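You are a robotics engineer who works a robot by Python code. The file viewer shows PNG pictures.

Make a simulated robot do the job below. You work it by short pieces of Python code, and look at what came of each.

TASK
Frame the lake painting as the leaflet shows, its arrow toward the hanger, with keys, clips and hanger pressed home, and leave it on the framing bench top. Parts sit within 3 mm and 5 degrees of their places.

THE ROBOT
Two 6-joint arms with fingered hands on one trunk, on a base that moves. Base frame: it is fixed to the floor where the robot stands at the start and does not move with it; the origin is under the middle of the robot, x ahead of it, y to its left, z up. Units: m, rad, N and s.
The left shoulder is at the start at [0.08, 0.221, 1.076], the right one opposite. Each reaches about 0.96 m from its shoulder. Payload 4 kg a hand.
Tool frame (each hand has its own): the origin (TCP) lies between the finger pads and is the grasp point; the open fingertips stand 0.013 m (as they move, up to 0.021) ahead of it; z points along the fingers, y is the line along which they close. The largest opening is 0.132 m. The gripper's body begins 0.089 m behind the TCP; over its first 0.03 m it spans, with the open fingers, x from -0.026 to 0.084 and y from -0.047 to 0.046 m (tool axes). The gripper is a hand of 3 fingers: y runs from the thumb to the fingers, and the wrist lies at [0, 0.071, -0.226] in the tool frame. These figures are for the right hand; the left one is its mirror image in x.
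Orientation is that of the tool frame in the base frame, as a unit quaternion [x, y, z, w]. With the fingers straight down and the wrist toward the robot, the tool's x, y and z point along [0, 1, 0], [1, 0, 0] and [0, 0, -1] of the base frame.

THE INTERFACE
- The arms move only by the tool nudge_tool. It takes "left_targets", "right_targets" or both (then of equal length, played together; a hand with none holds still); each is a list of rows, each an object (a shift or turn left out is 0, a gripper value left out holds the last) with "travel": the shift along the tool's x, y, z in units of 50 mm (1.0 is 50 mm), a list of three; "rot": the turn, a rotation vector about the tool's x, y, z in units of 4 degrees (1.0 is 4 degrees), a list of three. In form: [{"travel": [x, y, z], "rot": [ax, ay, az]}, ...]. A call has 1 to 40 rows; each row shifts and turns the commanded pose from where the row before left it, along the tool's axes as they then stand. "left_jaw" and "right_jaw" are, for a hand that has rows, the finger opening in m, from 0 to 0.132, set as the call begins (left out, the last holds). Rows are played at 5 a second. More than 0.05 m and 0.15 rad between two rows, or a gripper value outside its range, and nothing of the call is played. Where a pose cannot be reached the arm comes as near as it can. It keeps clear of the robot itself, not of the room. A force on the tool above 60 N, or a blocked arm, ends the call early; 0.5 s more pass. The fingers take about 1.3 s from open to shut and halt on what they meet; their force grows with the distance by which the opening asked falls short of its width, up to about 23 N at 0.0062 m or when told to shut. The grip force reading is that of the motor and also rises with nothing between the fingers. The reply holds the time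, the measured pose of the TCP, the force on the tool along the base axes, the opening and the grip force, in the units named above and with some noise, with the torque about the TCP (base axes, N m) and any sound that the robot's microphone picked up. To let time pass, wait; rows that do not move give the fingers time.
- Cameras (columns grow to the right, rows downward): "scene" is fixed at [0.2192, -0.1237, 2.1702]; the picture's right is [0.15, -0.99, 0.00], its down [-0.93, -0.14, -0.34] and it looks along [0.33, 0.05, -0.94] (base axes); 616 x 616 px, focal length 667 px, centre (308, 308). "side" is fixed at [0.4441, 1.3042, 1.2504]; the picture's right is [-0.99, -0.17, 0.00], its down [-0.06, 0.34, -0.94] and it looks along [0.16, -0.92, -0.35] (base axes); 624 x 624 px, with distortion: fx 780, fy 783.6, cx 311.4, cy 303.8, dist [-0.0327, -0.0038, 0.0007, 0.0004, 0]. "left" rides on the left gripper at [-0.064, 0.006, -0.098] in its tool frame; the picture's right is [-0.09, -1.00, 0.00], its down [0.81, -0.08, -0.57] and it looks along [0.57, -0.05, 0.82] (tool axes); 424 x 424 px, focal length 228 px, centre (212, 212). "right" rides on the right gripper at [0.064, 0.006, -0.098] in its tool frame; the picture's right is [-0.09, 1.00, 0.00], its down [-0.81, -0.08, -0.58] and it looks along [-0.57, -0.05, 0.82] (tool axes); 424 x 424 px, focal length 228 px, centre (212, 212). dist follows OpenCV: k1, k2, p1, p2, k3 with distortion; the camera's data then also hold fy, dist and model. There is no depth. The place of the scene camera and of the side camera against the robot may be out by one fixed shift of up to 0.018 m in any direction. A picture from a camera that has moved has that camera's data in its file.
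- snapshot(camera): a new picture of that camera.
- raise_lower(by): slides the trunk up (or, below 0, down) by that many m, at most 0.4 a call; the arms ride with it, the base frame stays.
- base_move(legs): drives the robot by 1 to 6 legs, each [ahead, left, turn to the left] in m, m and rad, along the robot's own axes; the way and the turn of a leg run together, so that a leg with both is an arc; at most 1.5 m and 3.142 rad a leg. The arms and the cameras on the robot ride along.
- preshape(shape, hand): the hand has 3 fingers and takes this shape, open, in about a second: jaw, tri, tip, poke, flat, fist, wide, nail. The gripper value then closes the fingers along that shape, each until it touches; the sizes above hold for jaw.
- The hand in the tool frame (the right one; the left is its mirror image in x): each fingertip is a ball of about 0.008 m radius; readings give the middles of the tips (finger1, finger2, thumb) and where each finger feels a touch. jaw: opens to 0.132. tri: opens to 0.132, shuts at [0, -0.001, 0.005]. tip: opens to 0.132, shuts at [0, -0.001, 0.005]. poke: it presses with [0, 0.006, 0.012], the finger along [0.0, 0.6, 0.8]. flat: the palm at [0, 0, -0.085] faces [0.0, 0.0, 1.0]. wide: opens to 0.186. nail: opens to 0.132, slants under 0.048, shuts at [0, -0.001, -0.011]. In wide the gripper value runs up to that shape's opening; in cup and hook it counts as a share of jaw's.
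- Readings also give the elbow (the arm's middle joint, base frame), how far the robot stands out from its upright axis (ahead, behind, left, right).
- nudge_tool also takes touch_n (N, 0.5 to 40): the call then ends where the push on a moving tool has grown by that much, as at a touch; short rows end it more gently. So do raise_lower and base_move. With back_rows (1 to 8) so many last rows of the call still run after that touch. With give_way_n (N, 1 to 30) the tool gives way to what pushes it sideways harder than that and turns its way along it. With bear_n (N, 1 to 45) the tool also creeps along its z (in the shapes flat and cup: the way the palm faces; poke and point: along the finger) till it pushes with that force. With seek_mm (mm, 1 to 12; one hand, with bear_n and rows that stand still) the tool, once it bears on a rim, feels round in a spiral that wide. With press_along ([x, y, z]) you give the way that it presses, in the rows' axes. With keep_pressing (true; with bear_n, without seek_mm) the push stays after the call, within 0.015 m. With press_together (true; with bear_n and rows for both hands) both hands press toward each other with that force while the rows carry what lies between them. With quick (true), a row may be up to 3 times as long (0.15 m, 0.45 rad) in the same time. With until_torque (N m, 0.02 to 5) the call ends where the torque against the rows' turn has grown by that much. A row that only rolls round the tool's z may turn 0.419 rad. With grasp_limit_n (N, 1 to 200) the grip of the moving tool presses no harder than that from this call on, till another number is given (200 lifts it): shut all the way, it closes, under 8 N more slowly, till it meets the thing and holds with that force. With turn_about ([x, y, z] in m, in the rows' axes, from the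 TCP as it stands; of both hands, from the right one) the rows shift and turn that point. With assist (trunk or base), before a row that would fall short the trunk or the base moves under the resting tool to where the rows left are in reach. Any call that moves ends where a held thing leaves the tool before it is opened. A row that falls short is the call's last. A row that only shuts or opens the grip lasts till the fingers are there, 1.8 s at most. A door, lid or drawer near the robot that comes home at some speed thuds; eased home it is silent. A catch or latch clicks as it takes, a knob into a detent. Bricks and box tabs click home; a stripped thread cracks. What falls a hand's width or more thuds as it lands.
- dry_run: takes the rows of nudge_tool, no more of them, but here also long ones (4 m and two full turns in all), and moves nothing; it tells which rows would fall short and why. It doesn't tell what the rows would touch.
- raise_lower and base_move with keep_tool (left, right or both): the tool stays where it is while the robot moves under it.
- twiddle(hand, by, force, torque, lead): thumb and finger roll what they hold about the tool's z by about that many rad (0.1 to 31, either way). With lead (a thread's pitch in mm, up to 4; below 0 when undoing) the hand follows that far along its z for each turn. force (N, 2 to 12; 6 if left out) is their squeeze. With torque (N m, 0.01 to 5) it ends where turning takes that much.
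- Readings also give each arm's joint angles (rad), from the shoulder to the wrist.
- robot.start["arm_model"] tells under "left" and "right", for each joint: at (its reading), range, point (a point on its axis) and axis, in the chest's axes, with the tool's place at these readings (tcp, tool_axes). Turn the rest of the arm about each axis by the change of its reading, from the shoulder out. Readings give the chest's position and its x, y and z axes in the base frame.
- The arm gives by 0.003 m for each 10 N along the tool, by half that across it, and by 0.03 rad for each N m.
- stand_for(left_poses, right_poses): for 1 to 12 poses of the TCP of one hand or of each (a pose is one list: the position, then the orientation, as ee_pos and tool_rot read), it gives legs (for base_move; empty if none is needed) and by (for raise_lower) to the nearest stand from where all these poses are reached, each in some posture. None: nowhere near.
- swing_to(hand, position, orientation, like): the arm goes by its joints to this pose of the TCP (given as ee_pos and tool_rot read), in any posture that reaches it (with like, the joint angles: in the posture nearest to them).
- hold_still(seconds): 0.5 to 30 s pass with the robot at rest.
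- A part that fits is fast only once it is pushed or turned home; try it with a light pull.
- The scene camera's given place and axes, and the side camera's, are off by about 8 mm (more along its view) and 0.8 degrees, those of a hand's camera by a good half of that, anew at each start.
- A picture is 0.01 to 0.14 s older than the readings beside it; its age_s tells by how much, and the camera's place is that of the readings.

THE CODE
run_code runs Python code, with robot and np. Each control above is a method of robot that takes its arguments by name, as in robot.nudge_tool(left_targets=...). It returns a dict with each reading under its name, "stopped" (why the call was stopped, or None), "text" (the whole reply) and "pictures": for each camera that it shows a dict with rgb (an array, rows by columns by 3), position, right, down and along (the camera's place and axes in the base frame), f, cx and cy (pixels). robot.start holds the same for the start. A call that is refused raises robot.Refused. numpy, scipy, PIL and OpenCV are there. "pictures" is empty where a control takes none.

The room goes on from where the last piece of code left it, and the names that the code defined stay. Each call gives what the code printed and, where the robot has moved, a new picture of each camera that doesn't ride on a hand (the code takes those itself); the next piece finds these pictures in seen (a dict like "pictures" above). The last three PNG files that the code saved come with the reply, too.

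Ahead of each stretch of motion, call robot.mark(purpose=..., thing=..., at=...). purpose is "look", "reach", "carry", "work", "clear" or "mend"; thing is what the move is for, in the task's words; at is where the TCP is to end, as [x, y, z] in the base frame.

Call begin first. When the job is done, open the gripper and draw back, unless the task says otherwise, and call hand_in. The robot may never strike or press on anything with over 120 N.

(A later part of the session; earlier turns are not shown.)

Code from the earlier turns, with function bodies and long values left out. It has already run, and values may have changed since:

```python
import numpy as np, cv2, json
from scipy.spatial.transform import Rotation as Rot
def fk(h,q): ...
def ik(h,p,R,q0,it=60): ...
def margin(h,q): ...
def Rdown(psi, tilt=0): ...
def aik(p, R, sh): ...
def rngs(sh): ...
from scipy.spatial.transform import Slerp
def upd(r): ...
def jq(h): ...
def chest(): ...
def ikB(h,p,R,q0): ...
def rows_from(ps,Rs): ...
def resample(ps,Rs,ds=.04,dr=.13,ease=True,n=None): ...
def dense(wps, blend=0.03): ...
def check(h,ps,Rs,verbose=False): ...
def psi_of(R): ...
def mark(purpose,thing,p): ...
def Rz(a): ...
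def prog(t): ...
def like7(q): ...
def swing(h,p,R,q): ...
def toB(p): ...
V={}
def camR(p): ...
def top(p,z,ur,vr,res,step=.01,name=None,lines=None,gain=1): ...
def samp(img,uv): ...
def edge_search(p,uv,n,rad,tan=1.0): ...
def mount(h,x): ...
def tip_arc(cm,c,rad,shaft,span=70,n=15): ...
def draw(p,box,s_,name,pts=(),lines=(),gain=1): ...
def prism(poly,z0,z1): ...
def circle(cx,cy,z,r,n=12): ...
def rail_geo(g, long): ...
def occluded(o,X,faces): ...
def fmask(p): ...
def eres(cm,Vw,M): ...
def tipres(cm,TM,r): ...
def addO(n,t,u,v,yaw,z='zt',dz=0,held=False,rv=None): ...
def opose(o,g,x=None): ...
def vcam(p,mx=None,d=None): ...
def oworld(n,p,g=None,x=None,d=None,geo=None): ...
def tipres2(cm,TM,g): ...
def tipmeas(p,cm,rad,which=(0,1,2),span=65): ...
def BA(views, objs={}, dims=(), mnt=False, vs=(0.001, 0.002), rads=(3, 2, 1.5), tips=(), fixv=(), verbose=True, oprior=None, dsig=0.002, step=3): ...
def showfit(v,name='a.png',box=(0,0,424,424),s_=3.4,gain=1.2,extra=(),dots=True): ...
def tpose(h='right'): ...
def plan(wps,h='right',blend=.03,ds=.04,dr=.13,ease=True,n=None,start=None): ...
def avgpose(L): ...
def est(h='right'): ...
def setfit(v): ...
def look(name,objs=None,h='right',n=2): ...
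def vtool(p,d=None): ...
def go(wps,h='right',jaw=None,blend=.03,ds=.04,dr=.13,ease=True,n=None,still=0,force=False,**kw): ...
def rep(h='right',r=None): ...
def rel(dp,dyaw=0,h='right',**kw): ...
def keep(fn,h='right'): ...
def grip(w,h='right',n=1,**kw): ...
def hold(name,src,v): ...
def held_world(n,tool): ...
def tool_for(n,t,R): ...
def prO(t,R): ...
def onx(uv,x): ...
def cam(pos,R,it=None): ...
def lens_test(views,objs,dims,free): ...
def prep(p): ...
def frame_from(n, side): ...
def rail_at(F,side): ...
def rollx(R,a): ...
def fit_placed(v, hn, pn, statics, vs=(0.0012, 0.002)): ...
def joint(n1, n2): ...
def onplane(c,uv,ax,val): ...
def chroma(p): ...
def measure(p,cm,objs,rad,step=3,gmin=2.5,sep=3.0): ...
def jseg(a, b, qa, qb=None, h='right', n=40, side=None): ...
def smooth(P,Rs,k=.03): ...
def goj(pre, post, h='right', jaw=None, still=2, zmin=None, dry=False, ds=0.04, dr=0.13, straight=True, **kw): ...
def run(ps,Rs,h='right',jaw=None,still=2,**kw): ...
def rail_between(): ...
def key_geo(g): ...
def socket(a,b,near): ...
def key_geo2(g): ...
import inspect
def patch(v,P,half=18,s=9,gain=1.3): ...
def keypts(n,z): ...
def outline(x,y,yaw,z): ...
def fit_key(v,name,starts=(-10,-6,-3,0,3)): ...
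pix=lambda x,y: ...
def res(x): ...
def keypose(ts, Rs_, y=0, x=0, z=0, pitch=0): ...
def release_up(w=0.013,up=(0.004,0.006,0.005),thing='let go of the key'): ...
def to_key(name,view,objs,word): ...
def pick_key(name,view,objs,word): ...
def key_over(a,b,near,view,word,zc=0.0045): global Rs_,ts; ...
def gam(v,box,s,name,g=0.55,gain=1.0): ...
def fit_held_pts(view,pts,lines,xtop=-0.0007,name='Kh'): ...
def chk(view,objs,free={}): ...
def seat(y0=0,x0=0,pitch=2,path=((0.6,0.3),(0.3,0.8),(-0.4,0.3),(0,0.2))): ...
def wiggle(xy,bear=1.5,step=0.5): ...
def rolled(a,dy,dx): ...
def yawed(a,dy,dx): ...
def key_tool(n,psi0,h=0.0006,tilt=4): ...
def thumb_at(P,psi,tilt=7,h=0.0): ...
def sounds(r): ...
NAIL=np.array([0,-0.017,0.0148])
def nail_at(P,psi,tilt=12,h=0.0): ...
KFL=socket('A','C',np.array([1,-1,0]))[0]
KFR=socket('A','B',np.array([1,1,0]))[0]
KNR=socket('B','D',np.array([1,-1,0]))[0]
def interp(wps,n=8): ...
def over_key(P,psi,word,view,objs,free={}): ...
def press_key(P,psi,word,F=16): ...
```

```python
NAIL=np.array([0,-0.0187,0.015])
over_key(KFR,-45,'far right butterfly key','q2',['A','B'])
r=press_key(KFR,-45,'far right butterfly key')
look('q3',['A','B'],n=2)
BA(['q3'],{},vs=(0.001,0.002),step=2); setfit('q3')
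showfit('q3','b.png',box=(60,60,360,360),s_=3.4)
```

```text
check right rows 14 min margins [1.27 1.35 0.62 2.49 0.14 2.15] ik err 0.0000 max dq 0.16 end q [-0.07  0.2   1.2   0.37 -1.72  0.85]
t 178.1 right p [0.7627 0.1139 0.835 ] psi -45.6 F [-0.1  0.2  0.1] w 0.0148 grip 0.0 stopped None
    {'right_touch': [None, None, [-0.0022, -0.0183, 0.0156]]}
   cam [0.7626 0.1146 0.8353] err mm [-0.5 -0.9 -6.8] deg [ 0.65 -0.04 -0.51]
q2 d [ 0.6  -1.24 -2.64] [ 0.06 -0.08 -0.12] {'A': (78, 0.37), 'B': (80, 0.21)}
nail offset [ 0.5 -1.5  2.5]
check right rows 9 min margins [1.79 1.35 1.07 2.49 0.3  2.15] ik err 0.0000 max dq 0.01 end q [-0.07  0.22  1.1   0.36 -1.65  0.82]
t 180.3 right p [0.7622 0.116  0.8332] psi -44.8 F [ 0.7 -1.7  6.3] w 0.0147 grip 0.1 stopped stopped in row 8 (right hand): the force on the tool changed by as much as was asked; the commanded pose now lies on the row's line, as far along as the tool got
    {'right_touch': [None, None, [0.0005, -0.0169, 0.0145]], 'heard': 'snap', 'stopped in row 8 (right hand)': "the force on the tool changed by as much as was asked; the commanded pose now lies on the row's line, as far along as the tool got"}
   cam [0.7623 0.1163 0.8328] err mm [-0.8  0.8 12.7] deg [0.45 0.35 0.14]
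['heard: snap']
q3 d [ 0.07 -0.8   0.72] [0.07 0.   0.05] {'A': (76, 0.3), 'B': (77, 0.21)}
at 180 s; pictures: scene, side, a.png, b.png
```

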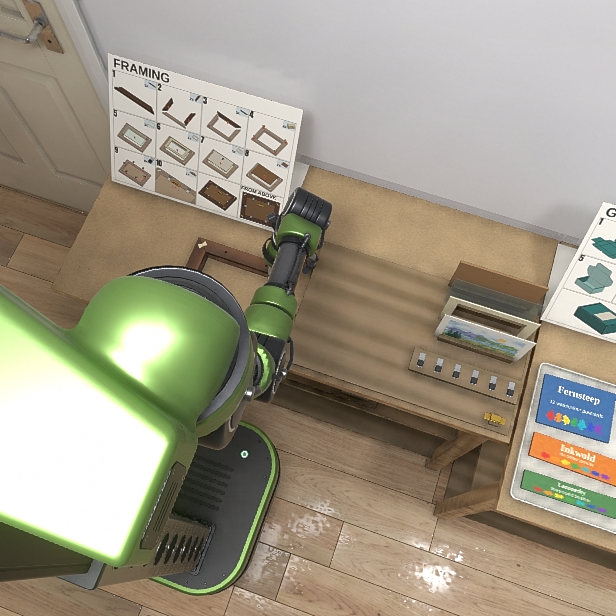

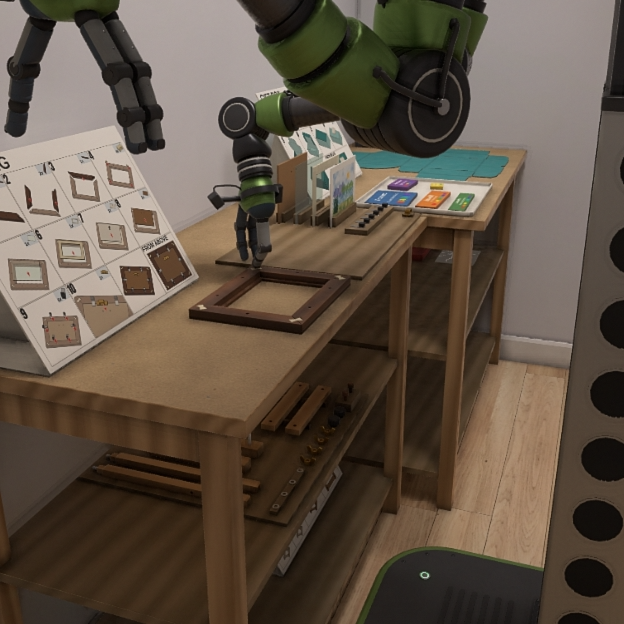

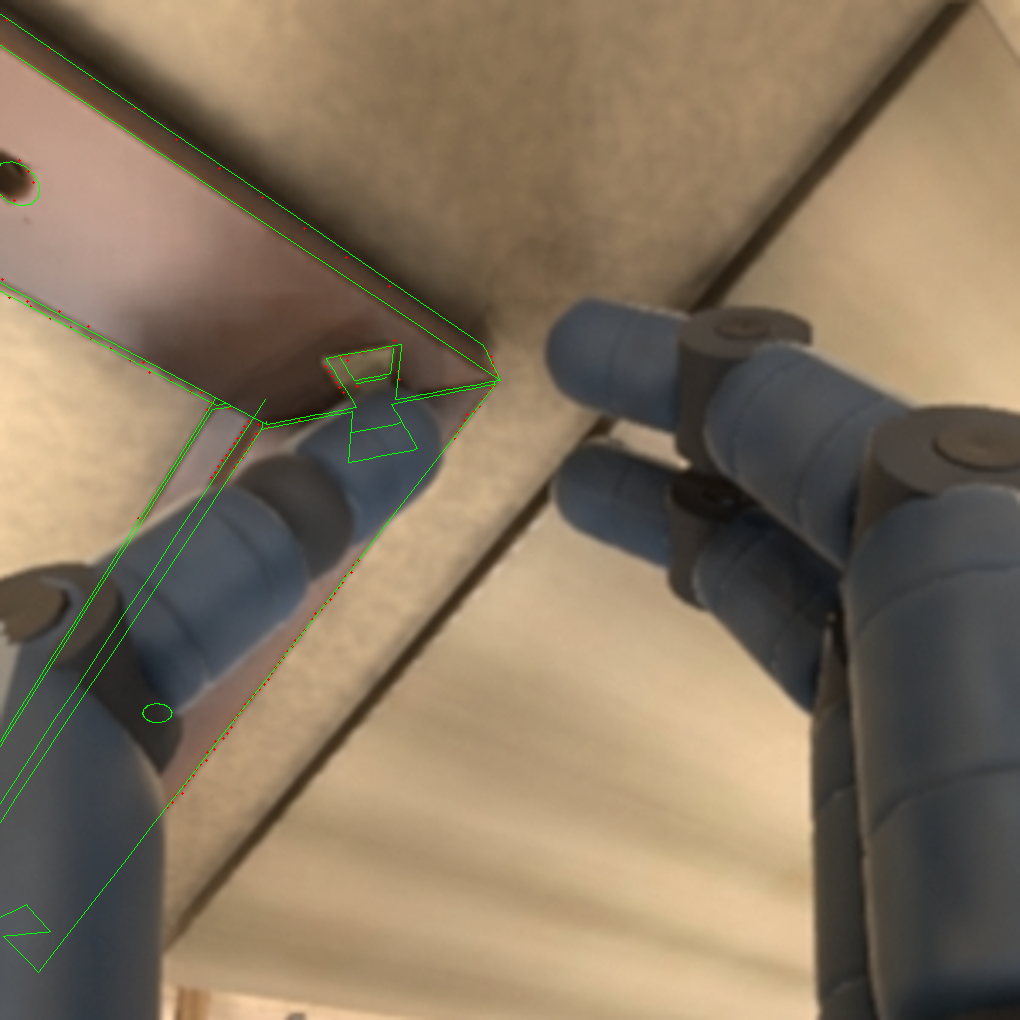

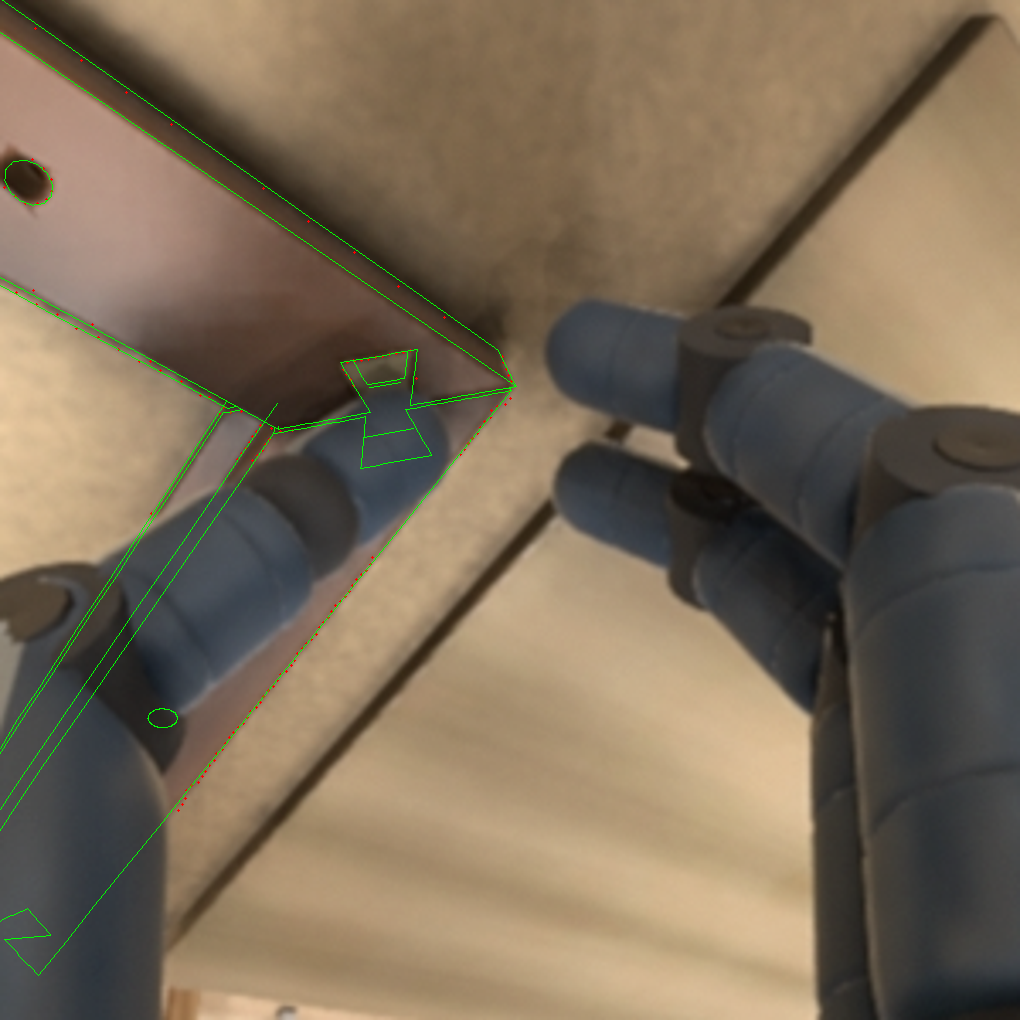

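```python
over_key(KNR+np.array([0,0,0.004]),45,'near right butterfly key','q4',['B','D'])
r=press_key(KNR,45,'near right butterfly key')
look('q5',['B','D'],n=2)
BA(['q5'],{},vs=(0.001,0.002),step=2); setfit('q5')
showfit('q5','b.png',box=(60,60,360,360),s_=3.4)
```

```text
check right rows 14 min margins [1.57 0.94 0.89 2.49 0.02 2.17] ik err 0.0000 max dq 0.12 end q [-0.3  -0.21  1.66 -0.23 -1.88 -0.52]
t 183.7 right p [0.604  0.1379 0.8421] psi 45.1 F [-0.1  0.1 -0.3] w 0.016 grip 0.1 stopped None
   cam [0.6035 0.1373 0.8405] err mm [-0.8  0.1 -5.6] deg [-0.1  -0.21 -0.03]
q4 d [-1.57 -0.19 -0.61] [ 0.01 -0.07  0.07] {'B': (82, 0.22), 'D': (154, 0.22)}
nail offset [-1.8 -0.1  9.2]
check right rows 10 min margins [1.57 0.94 0.91 2.63 0.14 2.49] ik err 0.0000 max dq 0.01 end q [-0.3  -0.19  1.57 -0.23 -1.81 -0.5 ]
t 185.9 right p [0.607  0.1393 0.8346] psi 45.0 F [-0.4  1.   7.3] w 0.0144 grip 0.1 stopped stopped in row 9 (right hand): the force on the tool changed by as much as was asked; the commanded pose now lies on the row's line, as far along as the tool got
    {'right_touch': [None, None, [0.0006, -0.0169, 0.015]], 'heard': 'snap', 'stopped in row 9 (right hand)': "the force on the tool changed by as much as was asked; the commanded pose now lies on the row's line, as far along as the tool got"}
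   cam [0.6056 0.1388 0.833 ] err mm [ 1.3  1.6 12.8] deg [-0.18 -0.17 -0.11]
['heard: snap']
q5 d [-0.33 -2.94 -0.43] [-0.01  0.07  0.07] {'B': (89, 0.16), 'D': (53, 0.16)}
at 186 s; pictures: scene, side, a.png, b.png
```

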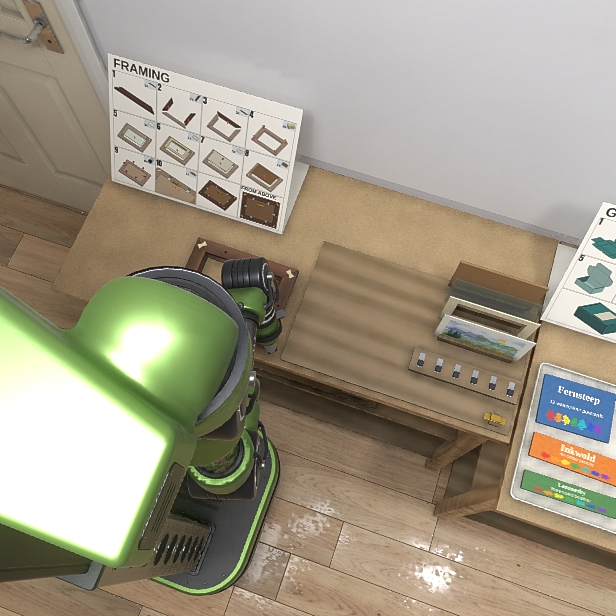

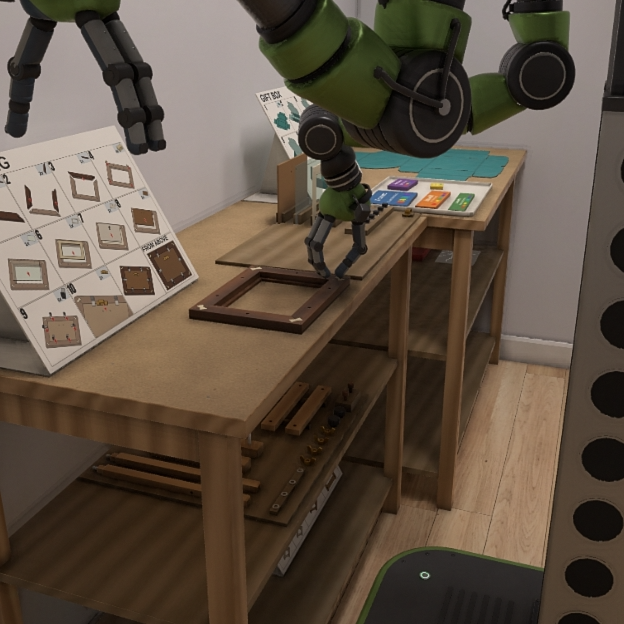

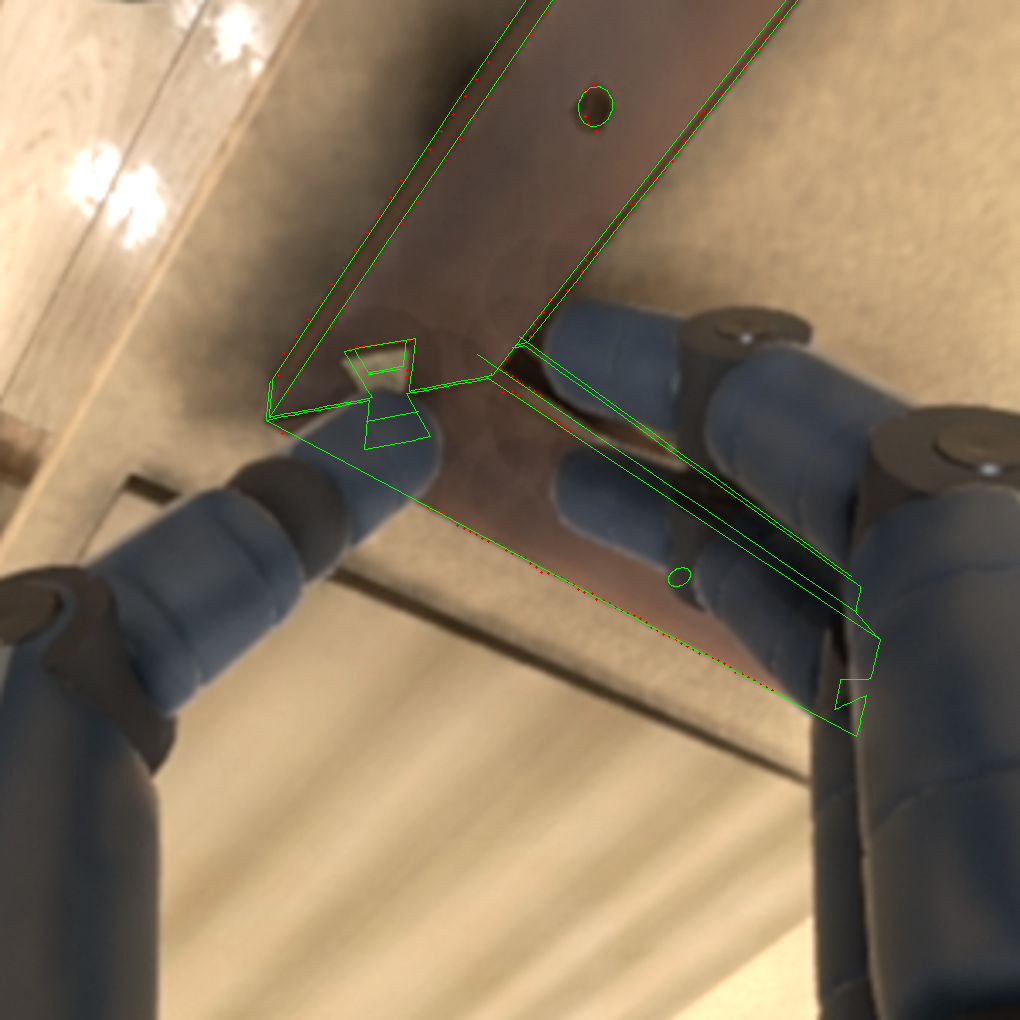

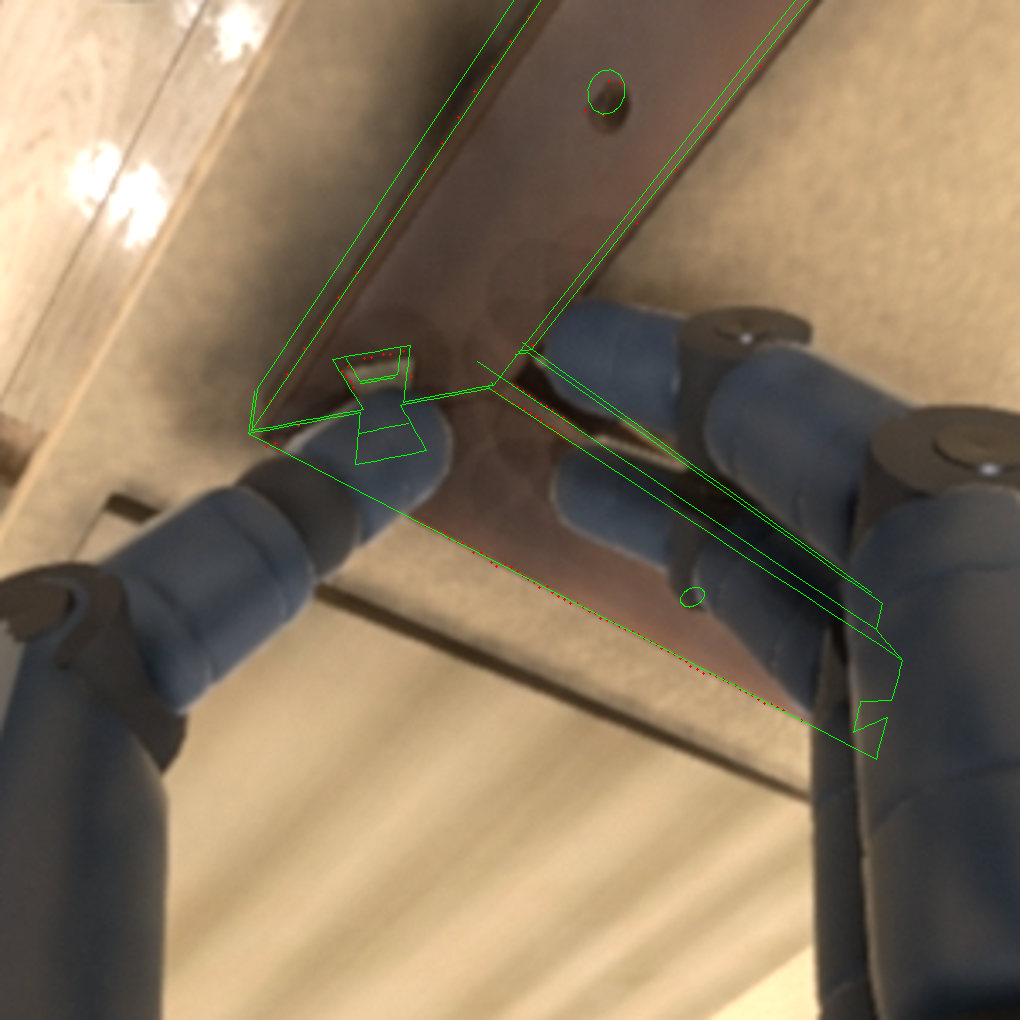

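```python
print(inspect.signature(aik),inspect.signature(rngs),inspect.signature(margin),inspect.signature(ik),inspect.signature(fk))
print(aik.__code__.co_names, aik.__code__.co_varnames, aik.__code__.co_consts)
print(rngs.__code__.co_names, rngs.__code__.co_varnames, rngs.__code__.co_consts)
for v in V:
    if V[v].get('shape')=='jaw': print(v,V[v]['w'],np.round(np.array(V[v]['tips'])*1000,1).tolist())
```

```text
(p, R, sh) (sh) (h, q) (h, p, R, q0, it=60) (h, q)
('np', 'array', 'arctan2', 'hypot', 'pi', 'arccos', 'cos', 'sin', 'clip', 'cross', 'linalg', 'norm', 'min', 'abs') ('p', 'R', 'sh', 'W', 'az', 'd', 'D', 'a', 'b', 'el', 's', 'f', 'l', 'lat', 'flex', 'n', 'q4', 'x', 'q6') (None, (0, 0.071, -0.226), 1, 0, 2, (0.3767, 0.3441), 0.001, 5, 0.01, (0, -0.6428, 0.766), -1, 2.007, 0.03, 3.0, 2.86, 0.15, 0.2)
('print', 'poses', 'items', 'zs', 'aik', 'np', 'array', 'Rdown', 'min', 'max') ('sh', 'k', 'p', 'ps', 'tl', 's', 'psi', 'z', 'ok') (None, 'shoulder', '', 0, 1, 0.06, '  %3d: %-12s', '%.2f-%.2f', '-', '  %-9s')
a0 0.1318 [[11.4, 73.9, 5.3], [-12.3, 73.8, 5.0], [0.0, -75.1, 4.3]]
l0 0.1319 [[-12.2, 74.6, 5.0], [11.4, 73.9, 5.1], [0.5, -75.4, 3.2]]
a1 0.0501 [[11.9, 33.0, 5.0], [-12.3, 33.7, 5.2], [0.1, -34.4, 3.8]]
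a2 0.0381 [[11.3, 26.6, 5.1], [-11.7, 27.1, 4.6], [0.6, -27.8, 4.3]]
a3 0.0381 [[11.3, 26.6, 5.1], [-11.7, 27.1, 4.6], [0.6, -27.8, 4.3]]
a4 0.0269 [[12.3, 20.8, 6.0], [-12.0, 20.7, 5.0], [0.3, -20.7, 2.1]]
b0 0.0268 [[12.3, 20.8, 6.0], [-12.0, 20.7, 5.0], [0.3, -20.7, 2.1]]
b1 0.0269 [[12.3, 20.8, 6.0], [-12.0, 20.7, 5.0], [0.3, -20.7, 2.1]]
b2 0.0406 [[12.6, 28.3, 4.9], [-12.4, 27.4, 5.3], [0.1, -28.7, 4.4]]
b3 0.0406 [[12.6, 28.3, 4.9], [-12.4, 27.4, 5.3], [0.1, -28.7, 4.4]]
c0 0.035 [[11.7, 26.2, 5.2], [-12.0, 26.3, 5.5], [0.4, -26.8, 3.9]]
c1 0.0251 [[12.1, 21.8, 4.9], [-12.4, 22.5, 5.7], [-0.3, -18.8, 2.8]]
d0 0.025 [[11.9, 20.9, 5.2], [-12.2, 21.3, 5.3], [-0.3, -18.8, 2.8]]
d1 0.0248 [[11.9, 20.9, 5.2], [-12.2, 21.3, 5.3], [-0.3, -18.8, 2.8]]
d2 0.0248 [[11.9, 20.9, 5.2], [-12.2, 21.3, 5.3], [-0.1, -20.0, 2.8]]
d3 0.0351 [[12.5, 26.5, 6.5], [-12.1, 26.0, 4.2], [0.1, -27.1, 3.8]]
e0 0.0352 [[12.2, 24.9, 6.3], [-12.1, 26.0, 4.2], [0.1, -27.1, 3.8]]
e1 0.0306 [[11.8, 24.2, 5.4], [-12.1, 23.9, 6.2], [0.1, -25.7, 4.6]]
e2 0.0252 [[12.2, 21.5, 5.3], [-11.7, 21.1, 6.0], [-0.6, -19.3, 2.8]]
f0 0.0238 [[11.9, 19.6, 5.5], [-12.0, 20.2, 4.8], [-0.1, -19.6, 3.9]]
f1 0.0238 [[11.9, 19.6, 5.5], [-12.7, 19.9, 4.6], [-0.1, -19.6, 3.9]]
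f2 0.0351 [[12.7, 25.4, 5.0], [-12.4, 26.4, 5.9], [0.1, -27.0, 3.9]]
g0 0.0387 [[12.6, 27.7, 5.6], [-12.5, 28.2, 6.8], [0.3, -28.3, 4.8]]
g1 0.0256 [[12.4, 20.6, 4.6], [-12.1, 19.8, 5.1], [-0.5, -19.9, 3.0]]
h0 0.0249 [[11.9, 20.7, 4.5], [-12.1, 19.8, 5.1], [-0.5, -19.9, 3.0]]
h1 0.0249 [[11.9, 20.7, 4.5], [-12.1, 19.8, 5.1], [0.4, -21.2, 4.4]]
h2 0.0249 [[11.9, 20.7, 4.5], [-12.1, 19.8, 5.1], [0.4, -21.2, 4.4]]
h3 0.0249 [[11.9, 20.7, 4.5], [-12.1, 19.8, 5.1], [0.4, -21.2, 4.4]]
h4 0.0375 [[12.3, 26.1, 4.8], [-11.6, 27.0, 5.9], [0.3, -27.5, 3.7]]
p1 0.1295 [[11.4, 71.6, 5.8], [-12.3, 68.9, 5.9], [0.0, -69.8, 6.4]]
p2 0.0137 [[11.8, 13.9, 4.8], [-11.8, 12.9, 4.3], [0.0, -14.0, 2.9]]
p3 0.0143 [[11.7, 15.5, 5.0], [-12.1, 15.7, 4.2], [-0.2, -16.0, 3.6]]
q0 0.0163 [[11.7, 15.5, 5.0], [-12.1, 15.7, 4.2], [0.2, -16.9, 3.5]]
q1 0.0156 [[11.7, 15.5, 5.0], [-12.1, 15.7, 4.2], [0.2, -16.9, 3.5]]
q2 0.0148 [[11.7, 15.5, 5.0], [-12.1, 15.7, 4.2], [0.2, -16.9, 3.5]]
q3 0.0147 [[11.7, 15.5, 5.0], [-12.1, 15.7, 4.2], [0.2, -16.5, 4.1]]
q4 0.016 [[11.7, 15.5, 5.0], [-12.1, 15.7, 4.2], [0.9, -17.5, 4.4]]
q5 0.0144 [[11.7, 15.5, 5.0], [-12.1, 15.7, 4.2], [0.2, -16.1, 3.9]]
at 186 s; pictures: none, as the robot has not moved
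```

```python
SH={'paint':0.7265,'mat':0.7665,'glass':0.806,'back':0.846}
PS=[]
for k,u in SH.items():
    for z in (0.935,0.975): PS.append((k,np.array([u,-0.296,z]),Rdown(0,0)))
    PS.append((k+'_out',np.array([u,-0.10,0.97]),Rdown(0,0)))
PS+= [('seat',np.array([0.684,0.231,0.92]),Rdown(0,25)),('seat_hi',np.array([0.684,0.231,0.96]),Rdown(0,25)),('mid',np.array([0.635,0.231,0.885]),Rdown(0,25)),('end',np.array([0.62,0.231,0.838]),Rdown(0,25))]
print(aik(PS[0][1],PS[0][2],np.array([0.345,-0.08,1.57])))
out=[]
for su in (0.345,0.325,0.305,0.285):
    for sv in (0.07,0.03,0,-0.03,-0.06,-0.09,-0.12,-0.15):
        best=max(((min((aik(p,R,np.array([su,sv,z]))[0] if isinstance(aik(p,R,np.array([su,sv,z])),tuple) else aik(p,R,np.array([su,sv,z])),k) for k,p,R in PS),z) for z in np.arange(1.44,1.586,0.005)))
        print(su,sv,'%.2f %s z=%.3f'%(best[0][0],best[0][1],best[1]))
```

```text
(np.float64(0.041773036314312034), (np.float64(-0.4453624036192622), np.float64(0.9135370063508876), np.float64(-0.3087620689943733), np.float64(1.995226963685688), np.float64(-0.48115016489521784)))
0.345 0.07 -0.25 paint_out z=1.520
0.345 0.03 -0.22 back z=1.545
0.345 0 -0.19 back z=1.560
0.345 -0.03 -0.18 back z=1.575
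0.345 -0.06 -0.16 back z=1.585
0.345 -0.09 -0.15 paint_out z=1.585
0.345 -0.12 -0.15 paint_out z=1.585
0.345 -0.15 -0.14 paint_out z=1.585
0.325 0.07 -0.29 paint_out z=1.500
0.325 0.03 -0.25 paint_out z=1.525
0.325 0 -0.23 paint_out z=1.540
0.325 -0.03 -0.20 paint_out z=1.555
0.325 -0.06 -0.18 paint_out z=1.565
0.325 -0.09 -0.16 back z=1.575
0.325 -0.12 -0.14 paint_out z=1.580
0.325 -0.15 -0.12 paint_out z=1.585
0.305 0.07 -0.32 paint_out z=1.480
0.305 0.03 -0.29 paint_out z=1.505
0.305 0 -0.26 back z=1.525
0.305 -0.03 -0.24 paint_out z=1.535
0.305 -0.06 -0.22 back z=1.550
0.305 -0.09 -0.19 paint_out z=1.555
0.305 -0.12 -0.18 back z=1.565
0.305 -0.15 -0.16 paint_out z=1.565
0.285 0.07 -0.35 back z=1.460
0.285 0.03 -0.32 paint_out z=1.485
0.285 0 -0.30 paint_out z=1.500
0.285 -0.03 -0.27 paint_out z=1.515
0.285 -0.06 -0.25 paint_out z=1.525
0.285 -0.09 -0.23 paint_out z=1.535
0.285 -0.12 -0.21 back z=1.545
0.285 -0.15 -0.19 back z=1.550
at 186 s; pictures: none, as the robot has not moved
```

```python
def mg(p,R,sh): return aik(p,R,np.array(sh))[0]
def plist(u):
    return [(np.array([u,-0.296,0.935]),Rdown(0,0)),(np.array([u,-0.296,0.959]),Rdown(0,0)),(np.array([u-0.008,-0.20,0.966]),Rdown(0,8)),(np.array([u-0.01,-0.10,0.966]),Rdown(0,10))]+[(p,R) for k,p,R in PS[-4:]]
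zz=np.arange(1.44,1.586,0.005)
for su in (0.345,0.315):
    for sv in (0.0,-0.04,-0.08,-0.12,-0.16):
        s=''
        for k,u in SH.items():
            m=np.array([min(mg(p,R,(su,sv,z)) for p,R in plist(u)) for z in zz]); ok=zz[m>0.01]
            s+=' %s %.2f@%.3f [%s]'%(k,m.max(),zz[m.argmax()],'%.3f-%.3f'%(ok.min(),ok.max()) if len(ok) else '-')
        print(su,sv,s)
print(robot.start['arm_model']['right'])
```

```text
0.345 0.0  paint 0.00@1.585 [-] mat 0.03@1.585 [1.580-1.585] glass -0.03@1.555 [-] back -0.08@1.515 [-]
0.345 -0.04  paint -0.01@1.585 [-] mat 0.01@1.585 [1.585-1.585] glass 0.01@1.570 [-] back -0.05@1.535 [-]
0.345 -0.08  paint -0.02@1.585 [-] mat 0.00@1.585 [-] glass 0.04@1.585 [1.575-1.585] back -0.02@1.545 [-]
0.345 -0.12  paint -0.03@1.585 [-] mat -0.00@1.585 [-] glass 0.04@1.585 [1.580-1.585] back 0.01@1.555 [-]
0.345 -0.16  paint -0.06@1.585 [-] mat -0.02@1.585 [-] glass 0.03@1.585 [1.580-1.585] back 0.04@1.570 [1.560-1.570]
0.315 0.0  paint 0.02@1.585 [1.585-1.585] mat -0.02@1.560 [-] glass -0.07@1.525 [-] back -0.13@1.480 [-]
0.315 -0.04  paint 0.00@1.585 [-] mat 0.02@1.580 [1.580-1.580] glass -0.04@1.545 [-] back -0.09@1.500 [-]
0.315 -0.08  paint -0.00@1.585 [-] mat 0.03@1.585 [1.580-1.585] glass -0.02@1.560 [-] back -0.06@1.515 [-]
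0.315 -0.12  paint -0.01@1.585 [-] mat 0.03@1.585 [1.580-1.585] glass 0.04@1.570 [1.565-1.570] back -0.03@1.525 [-]
0.315 -0.16  paint -0.03@1.585 [-] mat 0.02@1.585 [1.585-1.585] glass 0.06@1.580 [1.565-1.585] back -0.01@1.535 [-]
{'at': [-0.03159, 1.3638, 0.0, 2.25078, -0.02199, 1.9724, 0.01553], 'range': [[-1.8675, 1.8675], [-1.15192, 2.16421], [0.0, 0.0], [0.03491, 2.56563], [-2.86234, 2.86234], [-2.00713, 2.00713], [-3.00197, 3.00197]], 'point': [[0.0767, -0.2213, 0.1039], [0.077, -0.2212, 0.0003], [0.1871, -0.2178, -0.0225], [0.4517, -0.2094, -0.0386], [0.4353, -0.2099, 0.0761], [0.3289, -0.2134, 0.2828], [0.2841, -0.2133, 0.229]], 'axis': [[0.0028, 0.0004, -1.0], [0.0316, -0.9995, -0.0003], [0.0, 0.0, 0.0], [0.0316, -0.9995, -0.0003], [-0.4577, -0.0147, 0.889], [0.012, -0.9999, -0.0104], [-0.6394, 0.0003, -0.7689]], 'slides': [False, False, False, False, False, False, False], 'tcp': [0.2592, -0.2133, 0.0569], 'tool_axes': [[-0.0001, 1.0, 0.0004], [1.0, 0.0001, 0.0045], [0.0045, 0.0004, -1.0]]}
at 186 s; pictures: none, as the robot has not moved
```

```python
def plist(u,t0=4):
    return [(np.array([u,-0.296,0.955]),Rdown(0,t0)),(np.array([u,-0.296,0.935]),Rdown(0,t0)),(np.array([u,-0.296,0.960]),Rdown(0,t0)),(np.array([u-0.008,-0.20,0.966]),Rdown(0,10)),(np.array([u-0.01,-0.10,0.966]),Rdown(0,13))]+[(p,R) for k,p,R in PS[-4:]]
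for su in (0.345,):
    for sv in (-0.04,-0.08,-0.12,-0.16):
        s=''
        for k,u in SH.items():
            m=np.array([min(mg(p,R,(su,sv,z)) for p,R in plist(u)) for z in zz]); ok=zz[m>0.01]
            s+=' %s %.2f@%.3f [%s]'%(k,m.max(),zz[m.argmax()],'%.3f-%.3f'%(ok.min(),ok.max()) if len(ok) else '-')
        print(su,sv,s)
for k,u in SH.items(): print(k,[round(mg(p,R,(0.345,-0.12,1.56)),2) for p,R in plist(u)])
```

```text
0.345 -0.04  paint 0.03@1.585 [1.580-1.585] mat 0.05@1.585 [1.575-1.585] glass 0.08@1.585 [1.560-1.585] back 0.00@1.540 [-]
0.345 -0.08  paint 0.01@1.585 [1.585-1.585] mat 0.04@1.585 [1.580-1.585] glass 0.08@1.585 [1.565-1.585] back 0.05@1.560 [1.550-1.565]
0.345 -0.12  paint -0.01@1.585 [-] mat 0.02@1.585 [1.585-1.585] glass 0.06@1.585 [1.570-1.585] back 0.09@1.580 [1.550-1.580]
0.345 -0.16  paint -0.03@1.585 [-] mat 0.01@1.585 [-] glass 0.05@1.585 [1.575-1.585] back 0.11@1.585 [1.555-1.585]
paint [np.float64(-0.05), np.float64(0.0), np.float64(-0.07), np.float64(-0.08), np.float64(-0.05), np.float64(0.44), np.float64(0.32), np.float64(0.53), np.float64(0.68)]
mat [np.float64(-0.01), np.float64(0.05), np.float64(-0.03), np.float64(-0.05), np.float64(-0.03), np.float64(0.44), np.float64(0.32), np.float64(0.53), np.float64(0.68)]
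glass [np.float64(0.05), np.float64(0.11), np.float64(0.03), np.float64(-0.01), np.float64(0.0), np.float64(0.44), np.float64(0.32), np.float64(0.53), np.float64(0.68)]
back [np.float64(0.15), np.float64(0.23), np.float64(0.13), np.float64(0.04), np.float64(0.05), np.float64(0.44), np.float64(0.32), np.float64(0.53), np.float64(0.68)]
at 186 s; pictures: none, as the robot has not moved
```

```python
V['q4']['objs']=['B','D']
p0,R0=est()
tgt=np.array([0.80,-0.10,0.937]); Rg=Rdown(0,9)
mark('reach','glass',[0.806,-0.296,0.935])
S=Slerp([0,1],Rot.from_matrix([R0,Rg]))
wps=[(p0+np.array([0.012,-0.006,0.03]),S(0.1).as_matrix()@np.eye(3)),(np.array([0.70,0.03,0.905]),Rdown(15,22)),(tgt,Rg)]
wps[0]=(wps[0][0],Rdown(40,18))
print(check('right',*interp([est()]+wps,5)))
```

```text
check right rows 14 min margins [ 1.54  0.9   0.81  2.64 -0.08  2.49] ik err 0.0000 max dq 0.15 end q [ 0.33  0.4   1.18 -0.19 -2.09 -0.38]
(np.float64(-0.08396216814522539), np.float64(4.4598444135881e-06))
at 186 s; pictures: none, as the robot has not moved
```

```python
def exact(p,R,du,dv,zc,q0=None):
    dz=zc-chest()[0][2]
    q0=np.array([0.4,0.5,0.9,-0.2,-1.9,-0.4]) if q0 is None else q0
    out=ikB('right',p-np.array([du,dv,dz]),R,q0)
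    return out
o=exact(np.array([0.806,-0.296,0.935]),Rdown(0,4),0,-0.17,1.575); print(o, jq('right'))
print(margin('right',o[0]))
```

```text
(array([ 0.3544,  0.564 ,  0.7773, -0.2218, -1.9321, -0.3736]), np.float64(1.1418632015150268e-06)) [-0.302 -0.202  1.62  -0.234 -1.848 -0.499]
[1.5131 1.6002 0.7423 2.6405 0.075  2.6283]
at 186 s; pictures: none, as the robot has not moved
```

```python
def em(p,R,du,dv,zc):
    q,e=exact(p,R,du,dv,zc); m=margin('right',q)
    return (min(m[4],(m[2]-0.2)*0.5) if e<1e-4 else -1)
for dv in (-0.17,-0.21):
  for zc in (1.555,1.57,1.585):
    print('dv',dv,'z',zc)
    for k,u in SH.items():
        print('   ',k,' '.join('%5.2f'%em(np.array([u+a,v,z]),Rdown(0,t),0,dv,zc) for a,v,z,t in [(0,-0.296,0.935,4),(0,-0.296,0.96,4),(0,-0.296,0.96,7),(-0.01,-0.27,0.97,12),(-0.01,-0.2,0.966,15),(-0.02,-0.1,0.966,18)]))
```

```text
dv -0.17 z 1.555
    paint -0.12 -0.19 -0.16 -0.16 -0.15 -0.13
    mat -0.08 -0.15 -0.13 -0.14 -0.13 -0.11
    glass -0.00 -0.09 -0.07 -0.10 -0.10 -0.09
    back  0.14  0.02  0.02 -0.04 -0.05 -0.05
dv -0.17 z 1.57
    paint -0.08 -0.15 -0.12 -0.12 -0.11 -0.08
    mat -0.03 -0.11 -0.08 -0.10 -0.09 -0.07
    glass  0.05 -0.04 -0.02 -0.06 -0.05 -0.04
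    back  0.04  0.09  0.08  0.01 -0.00 -0.00
dv -0.17 z 1.585
    paint -0.03 -0.11 -0.08 -0.08 -0.06 -0.04
    mat  0.02 -0.06 -0.04 -0.05 -0.04 -0.03
    glass  0.12  0.02  0.03 -0.01 -0.01  0.00
    back -1.00  0.12  0.14  0.06  0.04  0.04
dv -0.21 z 1.555
    paint -0.16 -0.23 -0.20 -0.19 -0.16 -0.12
    mat -0.12 -0.19 -0.16 -0.17 -0.14 -0.11
    glass -0.05 -0.13 -0.11 -0.13 -0.11 -0.08
    back  0.07 -0.04 -0.03 -0.07 -0.06 -0.04
dv -0.21 z 1.57
    paint -0.11 -0.19 -0.16 -0.15 -0.12 -0.08
    mat -0.07 -0.15 -0.12 -0.12 -0.10 -0.07
    glass  0.01 -0.08 -0.06 -0.08 -0.07 -0.04
    back  0.15  0.02  0.02 -0.03 -0.02 -0.00
dv -0.21 z 1.585
    paint -0.07 -0.14 -0.11 -0.10 -0.08 -0.04
    mat -0.02 -0.10 -0.07 -0.08 -0.06 -0.02
    glass  0.06 -0.03 -0.01 -0.04 -0.02  0.00
    back  0.06  0.09  0.08  0.02  0.03  0.04
at 186 s; pictures: none, as the robot has not moved
```

```python
def plist2(u): return [(np.array([u+a,v,z]),Rdown(0,t)) for a,v,z,t in [(0,-0.296,0.935,3),(0,-0.296,0.961,4),(-0.008,-0.2,0.966,13),(-0.02,-0.1,0.966,19)]]
for du in (-0.04,-0.07,-0.10):
  for dv in (-0.11,-0.15,-0.19,-0.23):
    s=''
    for k,u in SH.items():
        zz=np.arange(1.43,1.586,0.01); zz[-1]=1.585
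        m=np.array([min(em(p,R,du,dv,z) for p,R in plist2(u)) for z in zz]); ok=zz[m>0.01]
        s+=' %s %.2f@%.3f [%s]'%(k,m.max(),zz[m.argmax()],'%.2f-%.3f'%(ok.min(),ok.max()) if len(ok) else '-')
    print(du,dv,s, 'put %.2f'%min(em(p,R,du,dv,1.57) for k,p,R in PS[-4:]))
```

```text
-0.04 -0.11  paint -0.03@1.585 [-] mat -0.04@1.570 [-] glass -0.13@1.520 [-] back -0.27@1.450 [-] put 0.16
-0.04 -0.15  paint -0.06@1.585 [-] mat -0.02@1.585 [-] glass -0.07@1.550 [-] back -0.20@1.480 [-] put 0.19
-0.04 -0.19  paint -0.08@1.585 [-] mat -0.04@1.585 [-] glass -0.03@1.570 [-] back -0.13@1.510 [-] put 0.24
-0.04 -0.23  paint -0.12@1.585 [-] mat -0.05@1.585 [-] glass 0.01@1.585 [-] back -0.12@1.520 [-] put 0.25
-0.07 -0.11  paint -0.00@1.585 [-] mat -0.09@1.540 [-] glass -0.23@1.470 [-] back -1.00@1.430 [-] put 0.18
-0.07 -0.15  paint -0.03@1.585 [-] mat -0.05@1.560 [-] glass -0.16@1.500 [-] back -1.00@1.430 [-] put 0.21
-0.07 -0.19  paint -0.05@1.585 [-] mat 0.00@1.585 [-] glass -0.12@1.520 [-] back -0.24@1.450 [-] put 0.26
-0.07 -0.23  paint -0.07@1.585 [-] mat -0.01@1.585 [-] glass -0.08@1.540 [-] back -0.20@1.470 [-] put 0.16
-0.1 -0.11  paint -0.07@1.550 [-] mat -0.19@1.490 [-] glass -1.00@1.430 [-] back -1.00@1.430 [-] put 0.20
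-0.1 -0.15  paint -0.04@1.570 [-] mat -0.12@1.520 [-] glass -0.27@1.440 [-] back -1.00@1.430 [-] put 0.24
-0.1 -0.19  paint -0.01@1.585 [-] mat -0.08@1.540 [-] glass -0.20@1.470 [-] back -1.00@1.430 [-] put 0.21
-0.1 -0.23  paint -0.02@1.585 [-] mat -0.03@1.560 [-] glass -0.16@1.490 [-] back -1.00@1.430 [-] put -1.00
at 186 s; pictures: none, as the robot has not moved
```

```python
def need(p,dv,zc,du=0):
    for t in range(0,40,1):
        if em(p,Rdown(0,t),du,dv,zc)>=0.02: return t
    return 99
for dv in (-0.09,-0.12,-0.15):
    print('dv',dv)
    for k,u in SH.items():
        best=None
        for zc in (1.51,1.525,1.54,1.555,1.57,1.585):
            n_=[need(np.array([u+a,v,z]),dv,zc) for a,v,z in [(0,-0.296,0.935),(0,-0.296,0.958),(-0.01,-0.2,0.962),(-0.02,-0.1,0.962)]]
            sc_=n_[0]*2+n_[1]+n_[2]*0.3
            if best is None or sc_<best[0]: best=(sc_,zc,n_)
        print('  ',k,best[1:])
    print('   put',[round(em(p,R,0,dv,1.585),2) for k,p,R in PS[-4:]])
```

```text
dv -0.09
   paint (1.585, [0, 7, 18, 21])
   mat (1.585, [0, 0, 16, 20])
   glass (1.555, [1, 0, 20, 24])
   back (1.51, [3, 0, 27, 30])
   put [np.float64(0.3), np.float64(0.18), np.float64(0.4), np.float64(0.51)]
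dv -0.12
   paint (1.585, [3, 12, 19, 21])
   mat (1.585, [0, 6, 18, 20])
   glass (1.57, [0, 0, 18, 22])
   back (1.525, [2, 0, 25, 28])
   put [np.float64(0.32), np.float64(0.2), np.float64(0.42), np.float64(0.48)]
dv -0.15
   paint (1.585, [8, 14, 20, 21])
   mat (1.585, [0, 11, 19, 21])
   glass (1.585, [0, 0, 16, 19])
   back (1.54, [2, 0, 23, 26])
   put [np.float64(0.34), np.float64(0.22), np.float64(0.44), np.float64(0.44)]
at 186 s; pictures: none, as the robot has not moved
```

```python
mark('reach','glass',[0.806,-0.296,0.935])
r=robot.raise_lower(by=0.035); upd(r); rep()
p0,R0=est(); print(p0,chest()[0])
wps=[(np.array([0.68,0.07,0.915]),Rdown(22,24)),(np.array([0.785,-0.075,0.975]),Rdown(0,25))]
print(check('right',*interp([est()]+wps,5)))
```

```text
t 187.2 right p [0.6069 0.1384 0.866 ] psi 45.0 F [ 0.1 -0.1  0.2] w 0.0162 grip 0.0 stopped None
[0.6063 0.1372 0.866 ] [0.2628 0.2912 1.5687]
check right rows 9 min margins [1.54 0.95 0.84 2.64 0.06 2.5 ] ik err 0.0000 max dq 0.08 end q [ 0.33  0.15  1.54 -0.09 -1.94 -0.36]
(np.float64(0.06493775319110062), np.float64(9.390201937158645e-06))
at 187 s; pictures: scene, side
```

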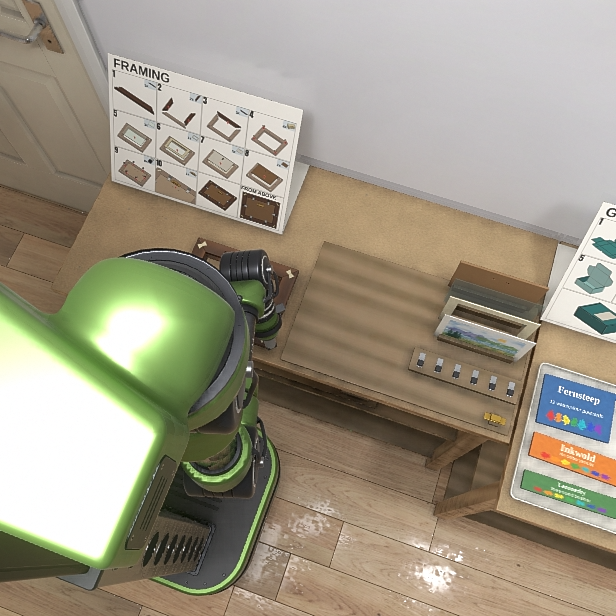

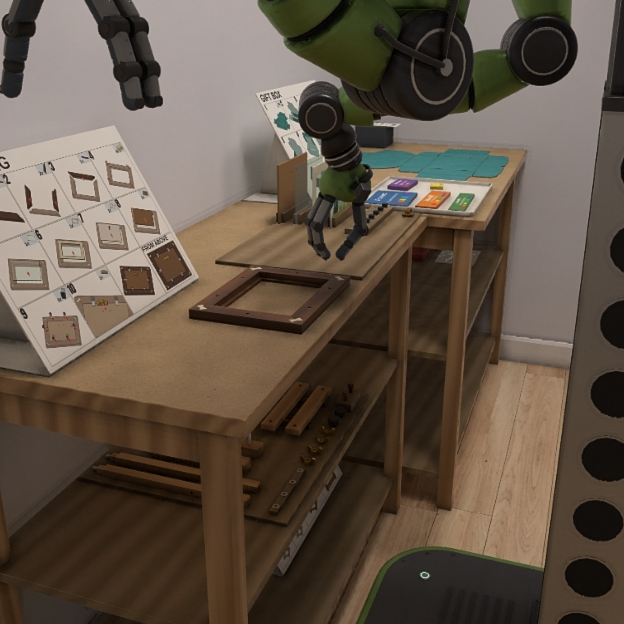

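```python
look('r0',['B','D'],n=3)
r=go(wps,blend=0.04,still=0)
r=robot.base_move(legs=[[0,-0.11,0]]); upd(r); rep(); print(chest())
look('s0',[],n=4)
gam('s0',(0,0,424,424),3.4,'a.png',0.9)
```

```text
check right rows 10 min margins [1.54 0.95 0.85 2.63 0.06 2.5 ] ik err 0.0000 max dq 0.09 end q [ 0.33  0.15  1.54 -0.09 -1.94 -0.36]
t 189.7 right p [ 0.7833 -0.0742  0.9763] psi -0.5 F [ 0.8 -0.2  0.7] w 0.0162 grip 0.0 stopped None
   cam [ 0.7821 -0.075   0.9742] err mm [-2.9  0.  -0.8] deg [ 0.27  0.05 -0.2 ]
t 191.8 right p [ 0.7824 -0.1828  0.9771] psi -0.3 F [0.3 0.7 0.1] w 0.0162 grip 0.1 stopped None
(array([0.2623, 0.1801, 1.5696]), array([[ 1.    ,  0.0033,  0.0018],
       [-0.0034,  1.    ,  0.002 ],
       [-0.0018, -0.002 ,  1.    ]]))
at 192 s; pictures: scene, side, a.png
```

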